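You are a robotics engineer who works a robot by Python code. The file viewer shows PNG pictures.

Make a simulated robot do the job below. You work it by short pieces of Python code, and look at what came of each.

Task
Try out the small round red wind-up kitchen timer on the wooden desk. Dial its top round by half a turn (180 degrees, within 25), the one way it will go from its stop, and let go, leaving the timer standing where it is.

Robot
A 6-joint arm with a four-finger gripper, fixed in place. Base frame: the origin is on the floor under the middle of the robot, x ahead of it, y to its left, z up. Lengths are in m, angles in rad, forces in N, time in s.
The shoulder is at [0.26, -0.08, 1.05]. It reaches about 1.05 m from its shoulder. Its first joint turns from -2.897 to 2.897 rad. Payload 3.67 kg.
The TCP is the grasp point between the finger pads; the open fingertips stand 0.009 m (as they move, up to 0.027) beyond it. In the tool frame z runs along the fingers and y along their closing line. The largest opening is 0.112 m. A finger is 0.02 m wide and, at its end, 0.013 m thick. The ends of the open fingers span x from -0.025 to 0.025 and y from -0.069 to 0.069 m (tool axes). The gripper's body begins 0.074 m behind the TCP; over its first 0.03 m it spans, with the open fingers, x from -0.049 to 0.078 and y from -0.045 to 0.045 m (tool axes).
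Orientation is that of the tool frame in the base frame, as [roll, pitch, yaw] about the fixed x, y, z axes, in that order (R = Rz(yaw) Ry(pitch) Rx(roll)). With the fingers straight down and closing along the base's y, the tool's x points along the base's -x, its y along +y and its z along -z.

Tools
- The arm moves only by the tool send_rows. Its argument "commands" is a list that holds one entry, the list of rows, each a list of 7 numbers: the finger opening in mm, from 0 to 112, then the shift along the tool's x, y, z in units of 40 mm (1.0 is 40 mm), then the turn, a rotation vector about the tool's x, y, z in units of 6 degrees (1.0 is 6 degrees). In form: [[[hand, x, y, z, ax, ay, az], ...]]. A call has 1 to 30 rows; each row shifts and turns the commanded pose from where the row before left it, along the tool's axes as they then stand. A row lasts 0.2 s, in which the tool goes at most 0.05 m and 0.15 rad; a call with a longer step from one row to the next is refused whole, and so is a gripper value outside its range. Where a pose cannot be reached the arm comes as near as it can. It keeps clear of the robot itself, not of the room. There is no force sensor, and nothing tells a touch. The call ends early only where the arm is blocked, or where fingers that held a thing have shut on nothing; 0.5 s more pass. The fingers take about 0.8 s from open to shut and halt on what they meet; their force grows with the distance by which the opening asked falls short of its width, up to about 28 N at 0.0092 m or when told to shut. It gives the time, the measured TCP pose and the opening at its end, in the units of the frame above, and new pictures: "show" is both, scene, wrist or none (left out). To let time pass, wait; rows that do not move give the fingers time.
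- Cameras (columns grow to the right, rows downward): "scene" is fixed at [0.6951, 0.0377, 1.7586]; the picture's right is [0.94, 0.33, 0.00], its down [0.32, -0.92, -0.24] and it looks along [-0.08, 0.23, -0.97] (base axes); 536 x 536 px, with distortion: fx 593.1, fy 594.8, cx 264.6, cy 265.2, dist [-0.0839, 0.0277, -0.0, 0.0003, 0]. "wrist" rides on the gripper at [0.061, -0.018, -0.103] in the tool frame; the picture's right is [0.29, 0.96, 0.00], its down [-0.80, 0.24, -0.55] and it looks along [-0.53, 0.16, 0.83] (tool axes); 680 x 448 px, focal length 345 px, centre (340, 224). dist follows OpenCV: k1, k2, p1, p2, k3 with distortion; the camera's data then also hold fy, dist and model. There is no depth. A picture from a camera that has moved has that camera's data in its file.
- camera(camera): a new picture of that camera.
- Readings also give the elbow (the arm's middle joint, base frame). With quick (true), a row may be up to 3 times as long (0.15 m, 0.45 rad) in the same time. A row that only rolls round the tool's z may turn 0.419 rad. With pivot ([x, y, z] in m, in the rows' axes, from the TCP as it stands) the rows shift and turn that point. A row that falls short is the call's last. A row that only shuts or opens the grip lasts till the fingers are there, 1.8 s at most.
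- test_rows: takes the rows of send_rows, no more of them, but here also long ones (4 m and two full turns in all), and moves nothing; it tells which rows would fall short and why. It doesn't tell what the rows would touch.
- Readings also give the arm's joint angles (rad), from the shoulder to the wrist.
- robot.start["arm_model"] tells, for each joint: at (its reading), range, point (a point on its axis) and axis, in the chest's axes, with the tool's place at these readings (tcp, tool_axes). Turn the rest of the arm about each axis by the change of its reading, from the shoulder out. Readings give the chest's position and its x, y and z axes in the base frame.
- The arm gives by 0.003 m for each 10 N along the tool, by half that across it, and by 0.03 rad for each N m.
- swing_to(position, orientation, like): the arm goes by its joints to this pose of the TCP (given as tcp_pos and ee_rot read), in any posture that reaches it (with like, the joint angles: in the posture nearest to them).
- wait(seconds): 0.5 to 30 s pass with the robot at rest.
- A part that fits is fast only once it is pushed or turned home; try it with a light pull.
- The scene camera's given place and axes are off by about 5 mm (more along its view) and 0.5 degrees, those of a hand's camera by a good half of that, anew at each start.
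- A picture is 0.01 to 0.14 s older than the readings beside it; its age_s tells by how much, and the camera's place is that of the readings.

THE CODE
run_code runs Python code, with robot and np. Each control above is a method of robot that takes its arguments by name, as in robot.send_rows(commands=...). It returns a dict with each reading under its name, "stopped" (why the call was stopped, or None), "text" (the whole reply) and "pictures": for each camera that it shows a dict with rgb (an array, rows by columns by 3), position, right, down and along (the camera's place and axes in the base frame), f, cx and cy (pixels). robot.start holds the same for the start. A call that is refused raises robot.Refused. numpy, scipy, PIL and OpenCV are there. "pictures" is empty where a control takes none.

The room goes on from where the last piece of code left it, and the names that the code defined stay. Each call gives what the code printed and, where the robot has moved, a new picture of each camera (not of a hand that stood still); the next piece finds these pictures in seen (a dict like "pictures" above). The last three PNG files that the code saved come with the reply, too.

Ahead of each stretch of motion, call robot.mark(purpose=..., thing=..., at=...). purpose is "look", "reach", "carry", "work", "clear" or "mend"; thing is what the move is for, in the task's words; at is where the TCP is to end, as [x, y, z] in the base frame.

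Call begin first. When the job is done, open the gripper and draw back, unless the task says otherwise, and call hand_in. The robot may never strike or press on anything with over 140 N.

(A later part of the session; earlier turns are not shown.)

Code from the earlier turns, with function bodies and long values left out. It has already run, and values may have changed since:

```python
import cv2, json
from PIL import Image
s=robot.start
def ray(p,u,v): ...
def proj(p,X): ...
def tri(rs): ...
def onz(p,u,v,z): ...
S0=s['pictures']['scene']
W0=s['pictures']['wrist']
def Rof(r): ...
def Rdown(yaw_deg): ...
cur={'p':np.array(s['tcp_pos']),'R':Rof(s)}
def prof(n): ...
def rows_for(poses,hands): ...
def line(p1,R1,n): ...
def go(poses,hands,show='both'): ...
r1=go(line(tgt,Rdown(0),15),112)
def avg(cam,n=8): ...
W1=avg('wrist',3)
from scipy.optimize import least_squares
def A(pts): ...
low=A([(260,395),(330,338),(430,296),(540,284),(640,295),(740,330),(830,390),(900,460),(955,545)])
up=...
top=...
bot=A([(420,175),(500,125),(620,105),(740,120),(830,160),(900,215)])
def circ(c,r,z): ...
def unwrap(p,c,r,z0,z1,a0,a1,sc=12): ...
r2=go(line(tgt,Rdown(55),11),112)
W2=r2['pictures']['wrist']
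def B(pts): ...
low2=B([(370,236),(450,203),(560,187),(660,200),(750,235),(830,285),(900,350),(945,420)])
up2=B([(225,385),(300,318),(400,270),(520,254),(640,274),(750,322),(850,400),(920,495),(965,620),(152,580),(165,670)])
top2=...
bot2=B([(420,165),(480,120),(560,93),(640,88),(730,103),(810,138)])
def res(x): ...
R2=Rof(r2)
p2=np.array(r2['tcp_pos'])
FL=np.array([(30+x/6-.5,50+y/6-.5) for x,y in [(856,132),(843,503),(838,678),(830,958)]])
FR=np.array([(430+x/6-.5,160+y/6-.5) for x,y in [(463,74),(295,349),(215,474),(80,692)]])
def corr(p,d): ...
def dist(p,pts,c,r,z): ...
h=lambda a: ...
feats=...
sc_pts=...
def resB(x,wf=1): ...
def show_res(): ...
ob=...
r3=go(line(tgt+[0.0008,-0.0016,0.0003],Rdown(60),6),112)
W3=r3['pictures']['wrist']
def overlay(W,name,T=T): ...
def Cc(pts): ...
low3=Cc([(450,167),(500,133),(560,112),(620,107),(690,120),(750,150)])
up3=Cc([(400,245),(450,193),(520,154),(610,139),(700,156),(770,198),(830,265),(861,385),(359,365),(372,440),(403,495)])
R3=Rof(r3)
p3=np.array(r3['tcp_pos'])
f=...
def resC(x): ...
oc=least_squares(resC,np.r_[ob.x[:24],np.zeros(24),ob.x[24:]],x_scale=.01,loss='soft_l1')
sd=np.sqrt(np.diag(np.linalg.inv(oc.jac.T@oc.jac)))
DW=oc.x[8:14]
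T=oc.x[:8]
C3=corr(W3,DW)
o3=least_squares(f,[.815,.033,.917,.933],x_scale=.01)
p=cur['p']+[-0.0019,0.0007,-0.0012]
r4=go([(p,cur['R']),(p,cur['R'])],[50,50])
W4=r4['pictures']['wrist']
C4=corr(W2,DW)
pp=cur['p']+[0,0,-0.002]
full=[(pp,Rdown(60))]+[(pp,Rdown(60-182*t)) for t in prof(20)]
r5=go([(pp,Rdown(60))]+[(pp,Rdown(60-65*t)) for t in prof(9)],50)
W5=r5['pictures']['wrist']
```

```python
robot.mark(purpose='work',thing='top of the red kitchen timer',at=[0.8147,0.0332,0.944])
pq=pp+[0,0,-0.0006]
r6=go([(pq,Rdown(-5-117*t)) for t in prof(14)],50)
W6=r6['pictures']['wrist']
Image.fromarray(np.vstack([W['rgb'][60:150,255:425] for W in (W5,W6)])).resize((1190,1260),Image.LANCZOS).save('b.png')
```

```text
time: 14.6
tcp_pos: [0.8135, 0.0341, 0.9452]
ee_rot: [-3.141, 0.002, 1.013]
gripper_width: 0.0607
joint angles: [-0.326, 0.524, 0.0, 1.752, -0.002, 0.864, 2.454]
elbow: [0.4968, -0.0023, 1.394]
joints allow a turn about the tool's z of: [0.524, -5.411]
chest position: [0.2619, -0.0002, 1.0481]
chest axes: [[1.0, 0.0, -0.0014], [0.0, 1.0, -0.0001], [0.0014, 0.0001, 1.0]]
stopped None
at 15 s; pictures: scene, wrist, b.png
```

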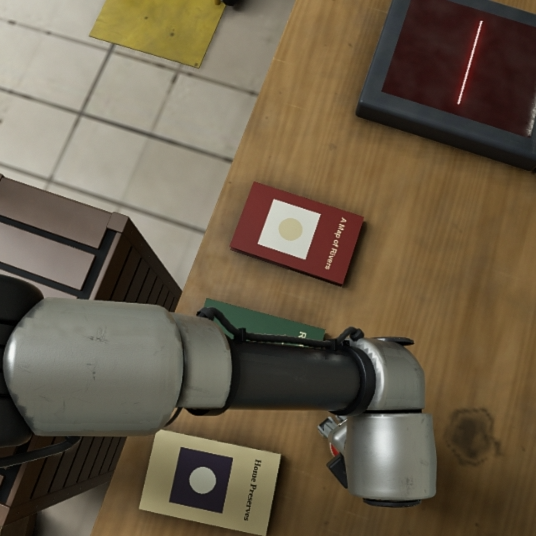

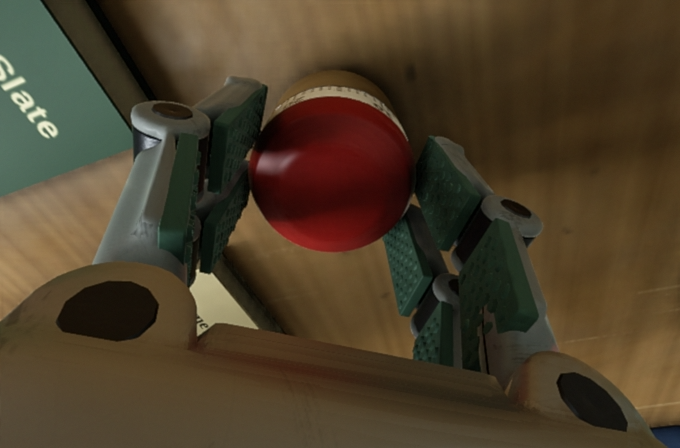

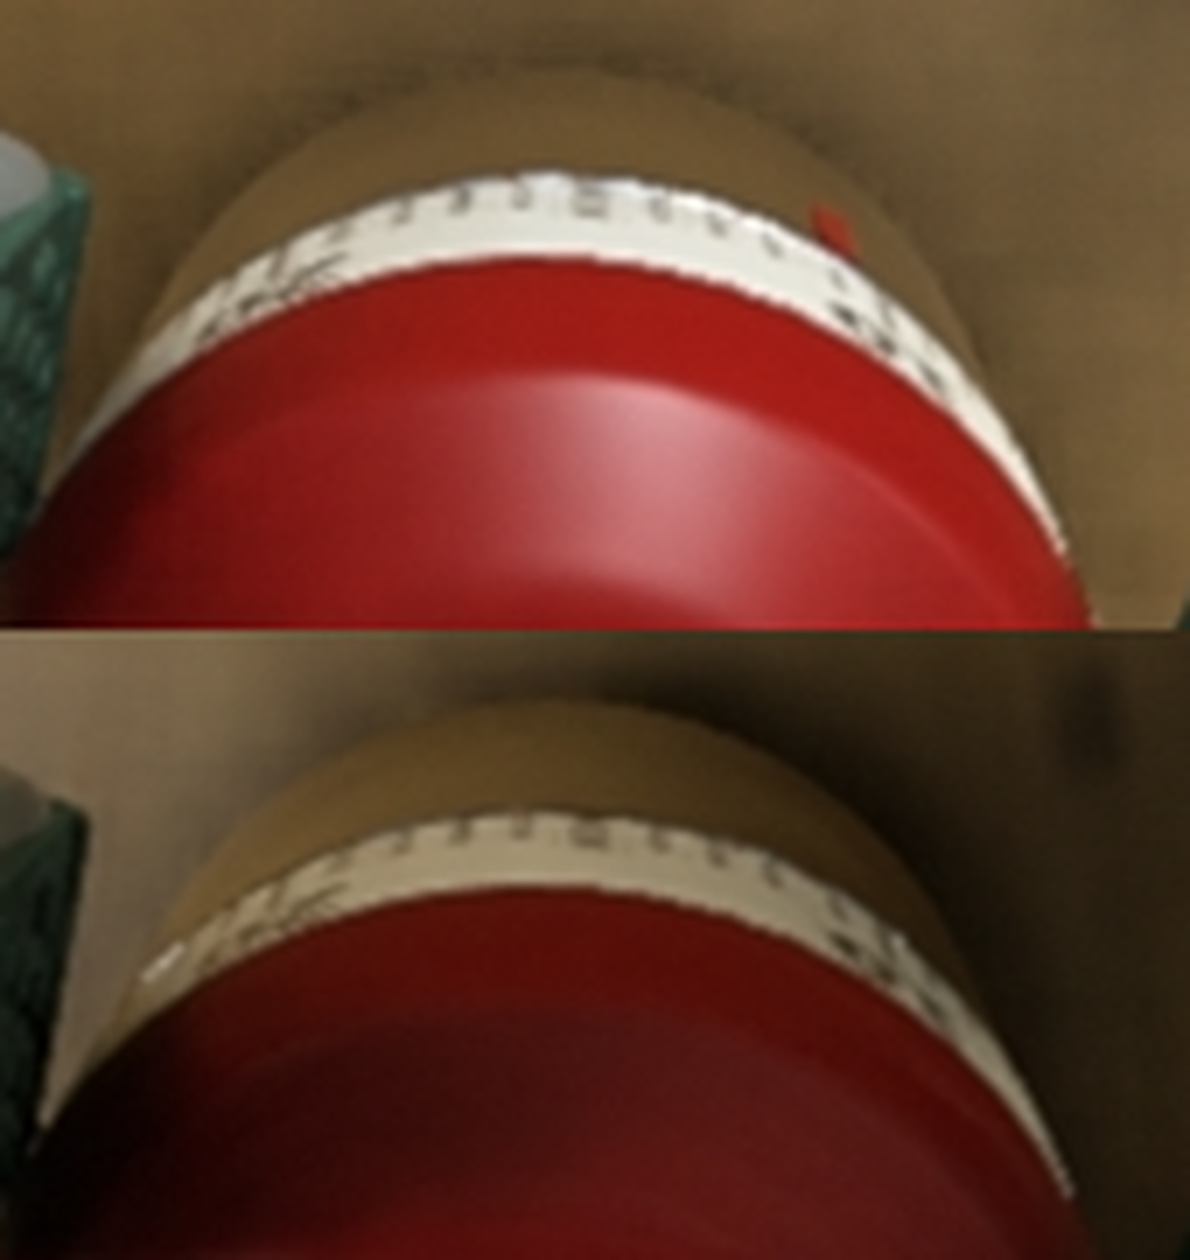

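```python
end=np.array([0.725,0.035,1.03])
robot.mark(purpose='clear',thing='red kitchen timer',at=end.tolist())
a=cur['p']+[0,0,0.002];b=a+[0,0,0.075]
poses=[(cur['p'].copy(),cur['R']),(a,cur['R']),(a,cur['R'])]
for t in prof(9):
    poses.append(((1-t)**2*a+2*t*(1-t)*b+t*t*end,Rdown(-122+22*t*t)))
r7=go(poses,112)
W7=r7['pictures']['wrist'];C7=corr(W7,DW)
q=proj(C7,[T[0],T[1],.92])[0];print(q)
u0,v0=int(q[0]-80),max(0,int(q[1]-80));print(u0,v0)
im=cv2.resize(W7['rgb'][v0:v0+160,u0:u0+160],None,fx=7,fy=7,interpolation=cv2.INTER_LANCZOS4)
for qq in proj(C7,circ(T[:2],T[2],T[7]))[::36]: cv2.circle(im,tuple(((qq-[u0,v0]+.5)*7).astype(int)),3,(0,255,255),-1)
Image.fromarray(im).save('a.png')
Image.fromarray(np.vstack([unwrap(corr(W,DW),T[:2],T[2],T[3]-.012,T[7]+.005,80,240,14) for W in (W1,W7)])).save('b.png')
```

```text
time: 18.2
tcp_pos: [0.7273, 0.0362, 1.031]
ee_rot: [-3.138, -0.004, 1.402]
gripper_width: 0.1117
joint angles: [-0.387, 0.246, 0.0, 1.929, 0.003, 0.967, 2.126]
elbow: [0.3907, -0.0248, 1.4496]
joints allow a turn about the tool's z of: [0.873, -5.061]
chest position: [0.262, -0.0003, 1.048]
chest axes: [[1.0, 0.0, -0.0015], [0.0, 1.0, 0.0], [0.0015, 0.0, 1.0]]
stopped None
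[471.58402476 132.9614823 ]
391 52
at 18 s; pictures: scene, wrist, a.png, b.png
```

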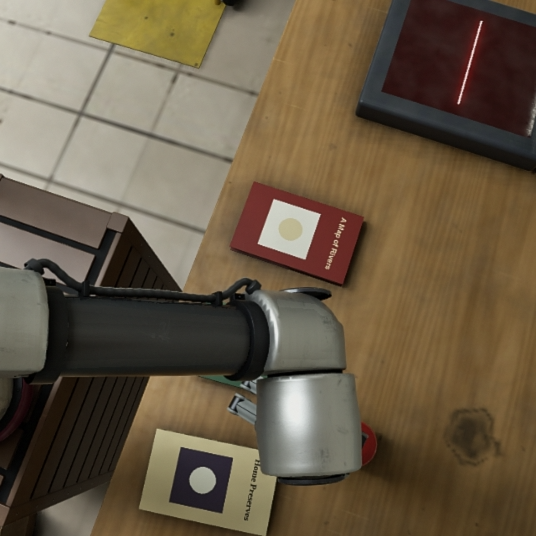

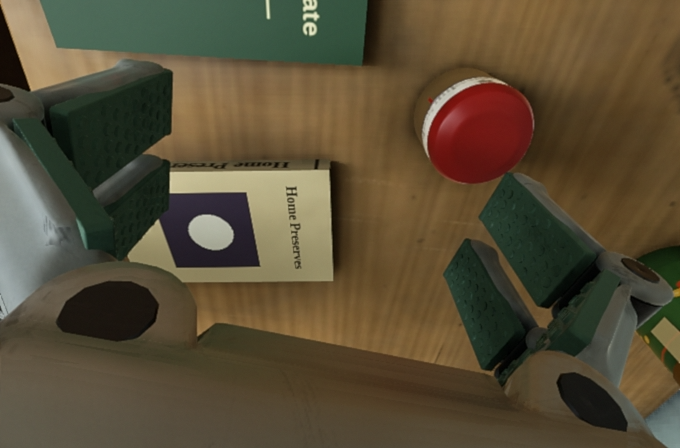

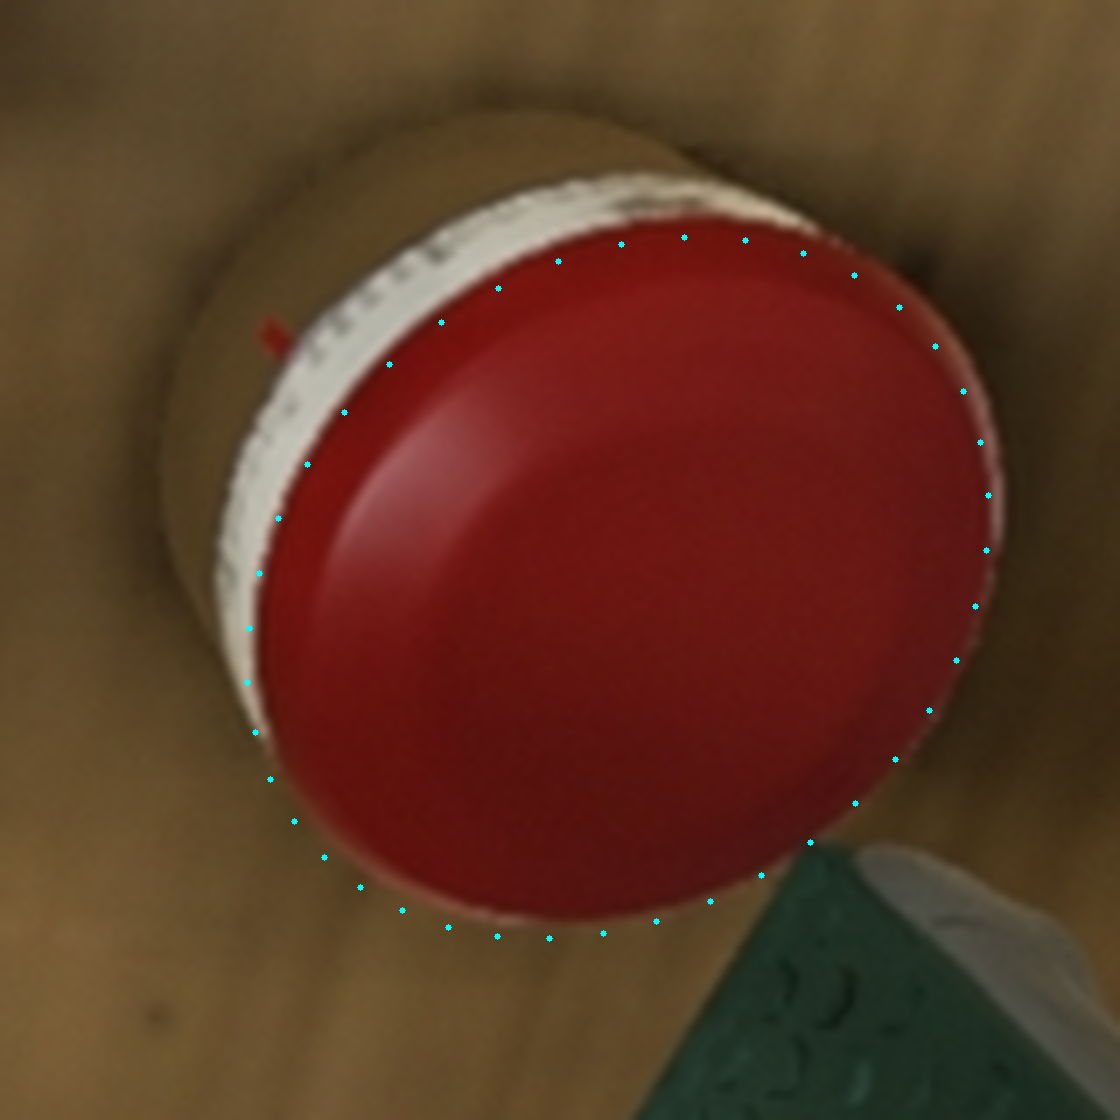

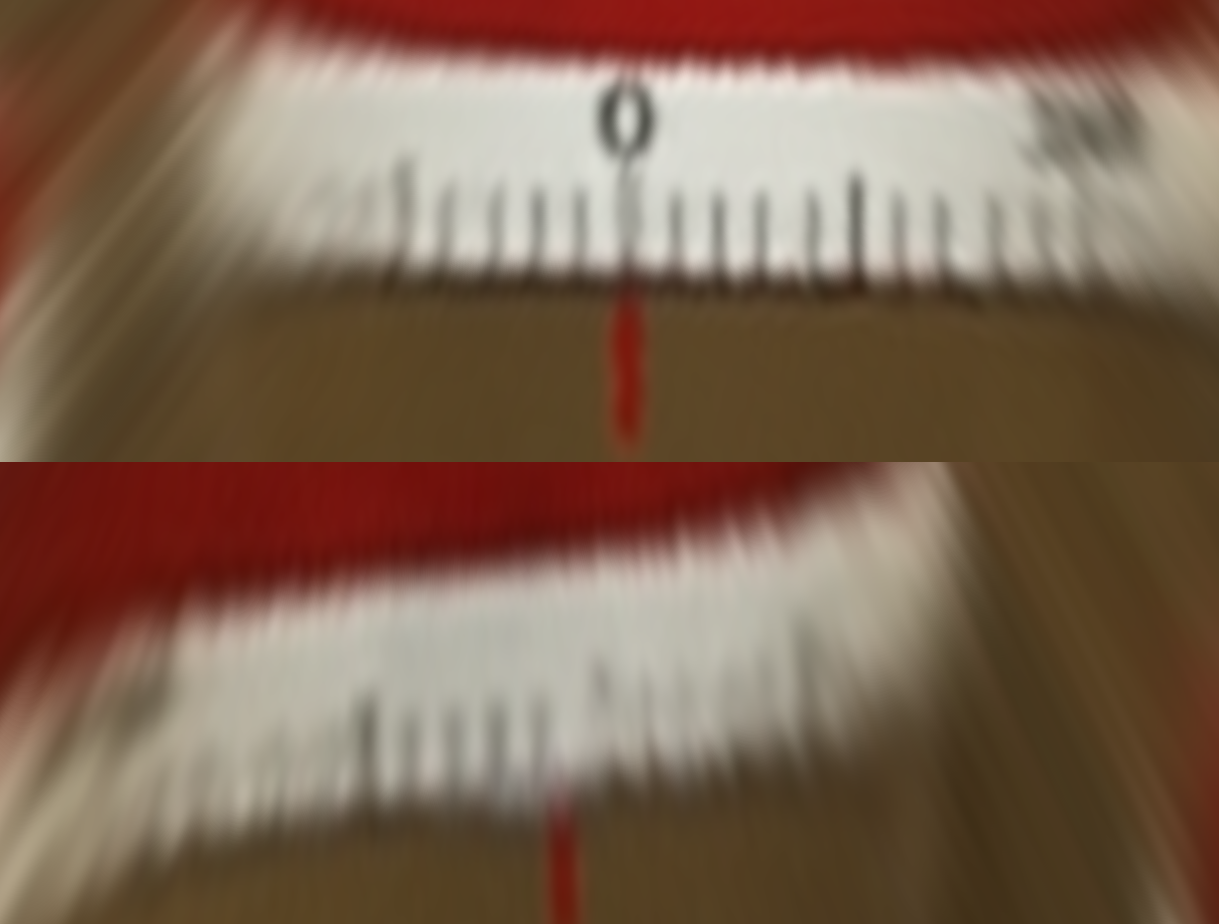

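```python
def D(pts): return np.array([(391+x/7-.5,52+y/7-.5) for x,y in pts])
up7=D([(268,740),(253,640),(272,520),(330,410),(420,320),(520,255),(620,222),(720,214),(820,234),(960,345),(1004,500),(500,922),(380,882)])
low7=D([(216,570),(235,460),(295,350),(380,260),(480,203),(600,174)])
f=lambda x:np.r_[dist(C7,low7,x[:2],T[2],x[2]),dist(C7,up7,x[:2],T[2],x[3])]
o7=least_squares(f,[.815,.033,.916,.932],x_scale=.01);print(o7.x.round(4),np.sqrt(np.mean(o7.fun**2)))
rr=robot.camera(camera='wrist');W8=rr['pictures']['wrist'];print(rr['text'][:60])
pt=onz(C7,*D([(288,350)])[0],o7.x[2]);print('pointer azimuth',np.degrees(np.arctan2(pt[1]-o7.x[1],pt[0]-o7.x[0])))
Image.fromarray(np.vstack([unwrap(corr(W1,DW),T[:2],T[2],T[3]-.008,T[7]+.003,80,240,14)]+[unwrap(corr(W,DW),o7.x[:2],T[2],o7.x[2]-.008,o7.x[3]+.003,80,240,14) for W in (W7,W8)])).save('b.png')
S8=r7['pictures']['scene']
Image.fromarray(np.hstack([S['rgb'][400:490,310:400] for S in (S0,S8)])).resize((1260,630),Image.BICUBIC).save('a.png')
```

```text
[0.8143 0.0352 0.9164 0.9332] 0.2620385368129938
taken
pointer azimuth 155.90686741481977
at 18 s; pictures: b.png, a.png
```

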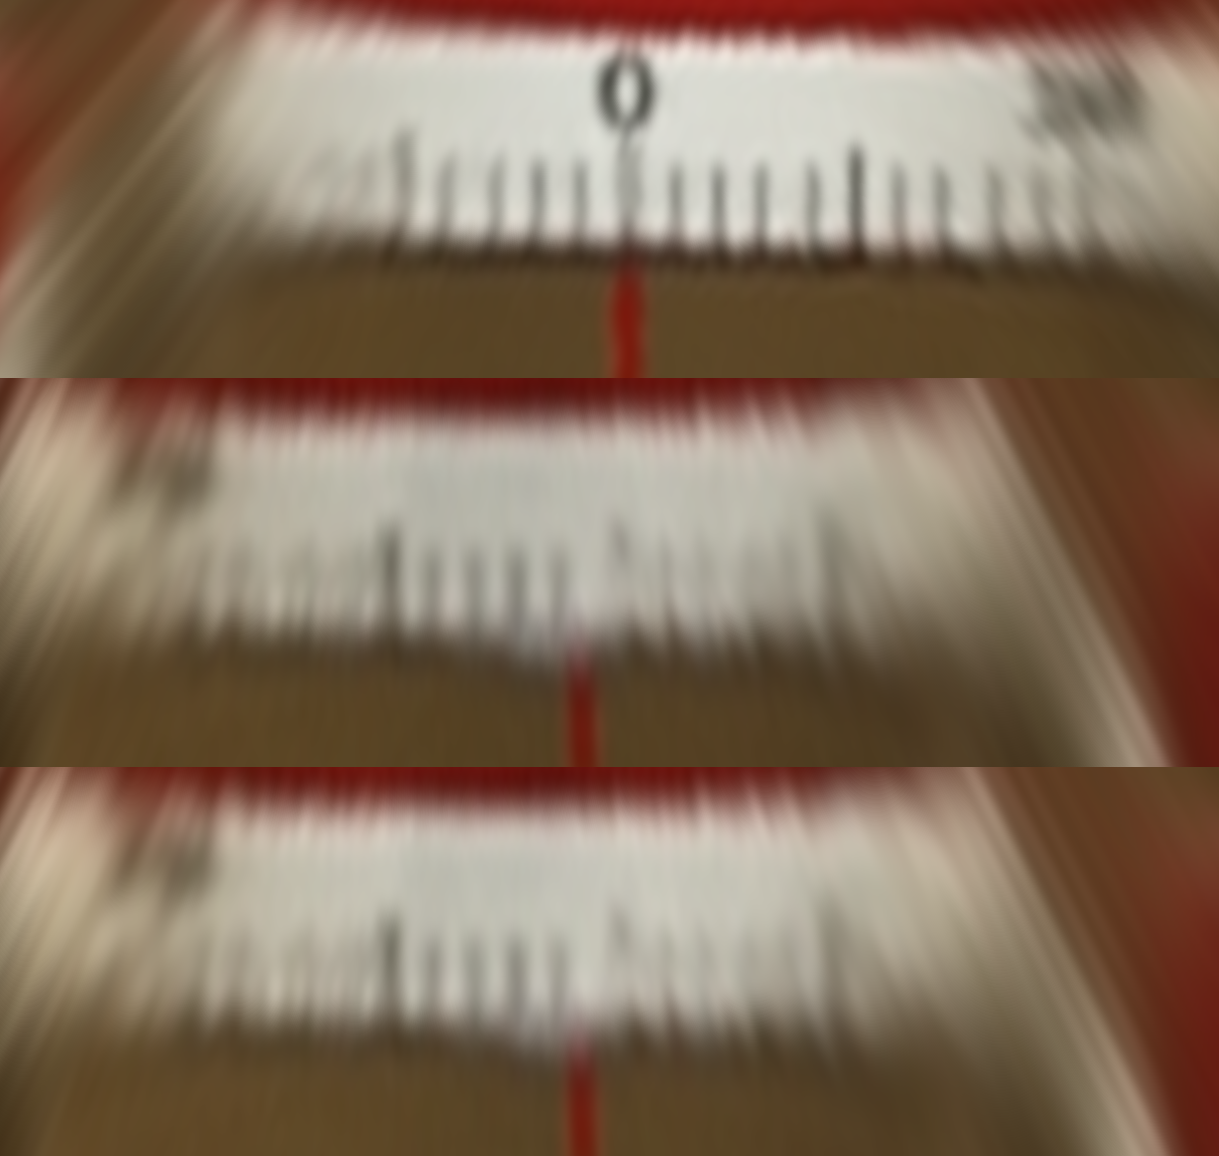

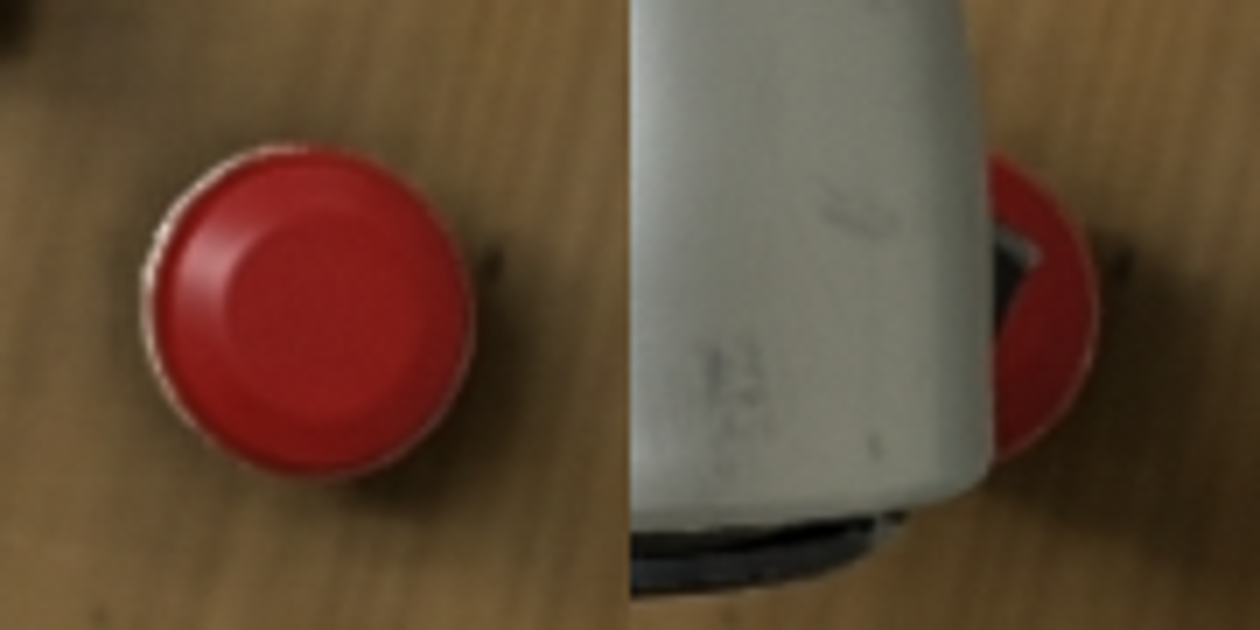

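Request:
hand_in()

```text
Handed in.
```

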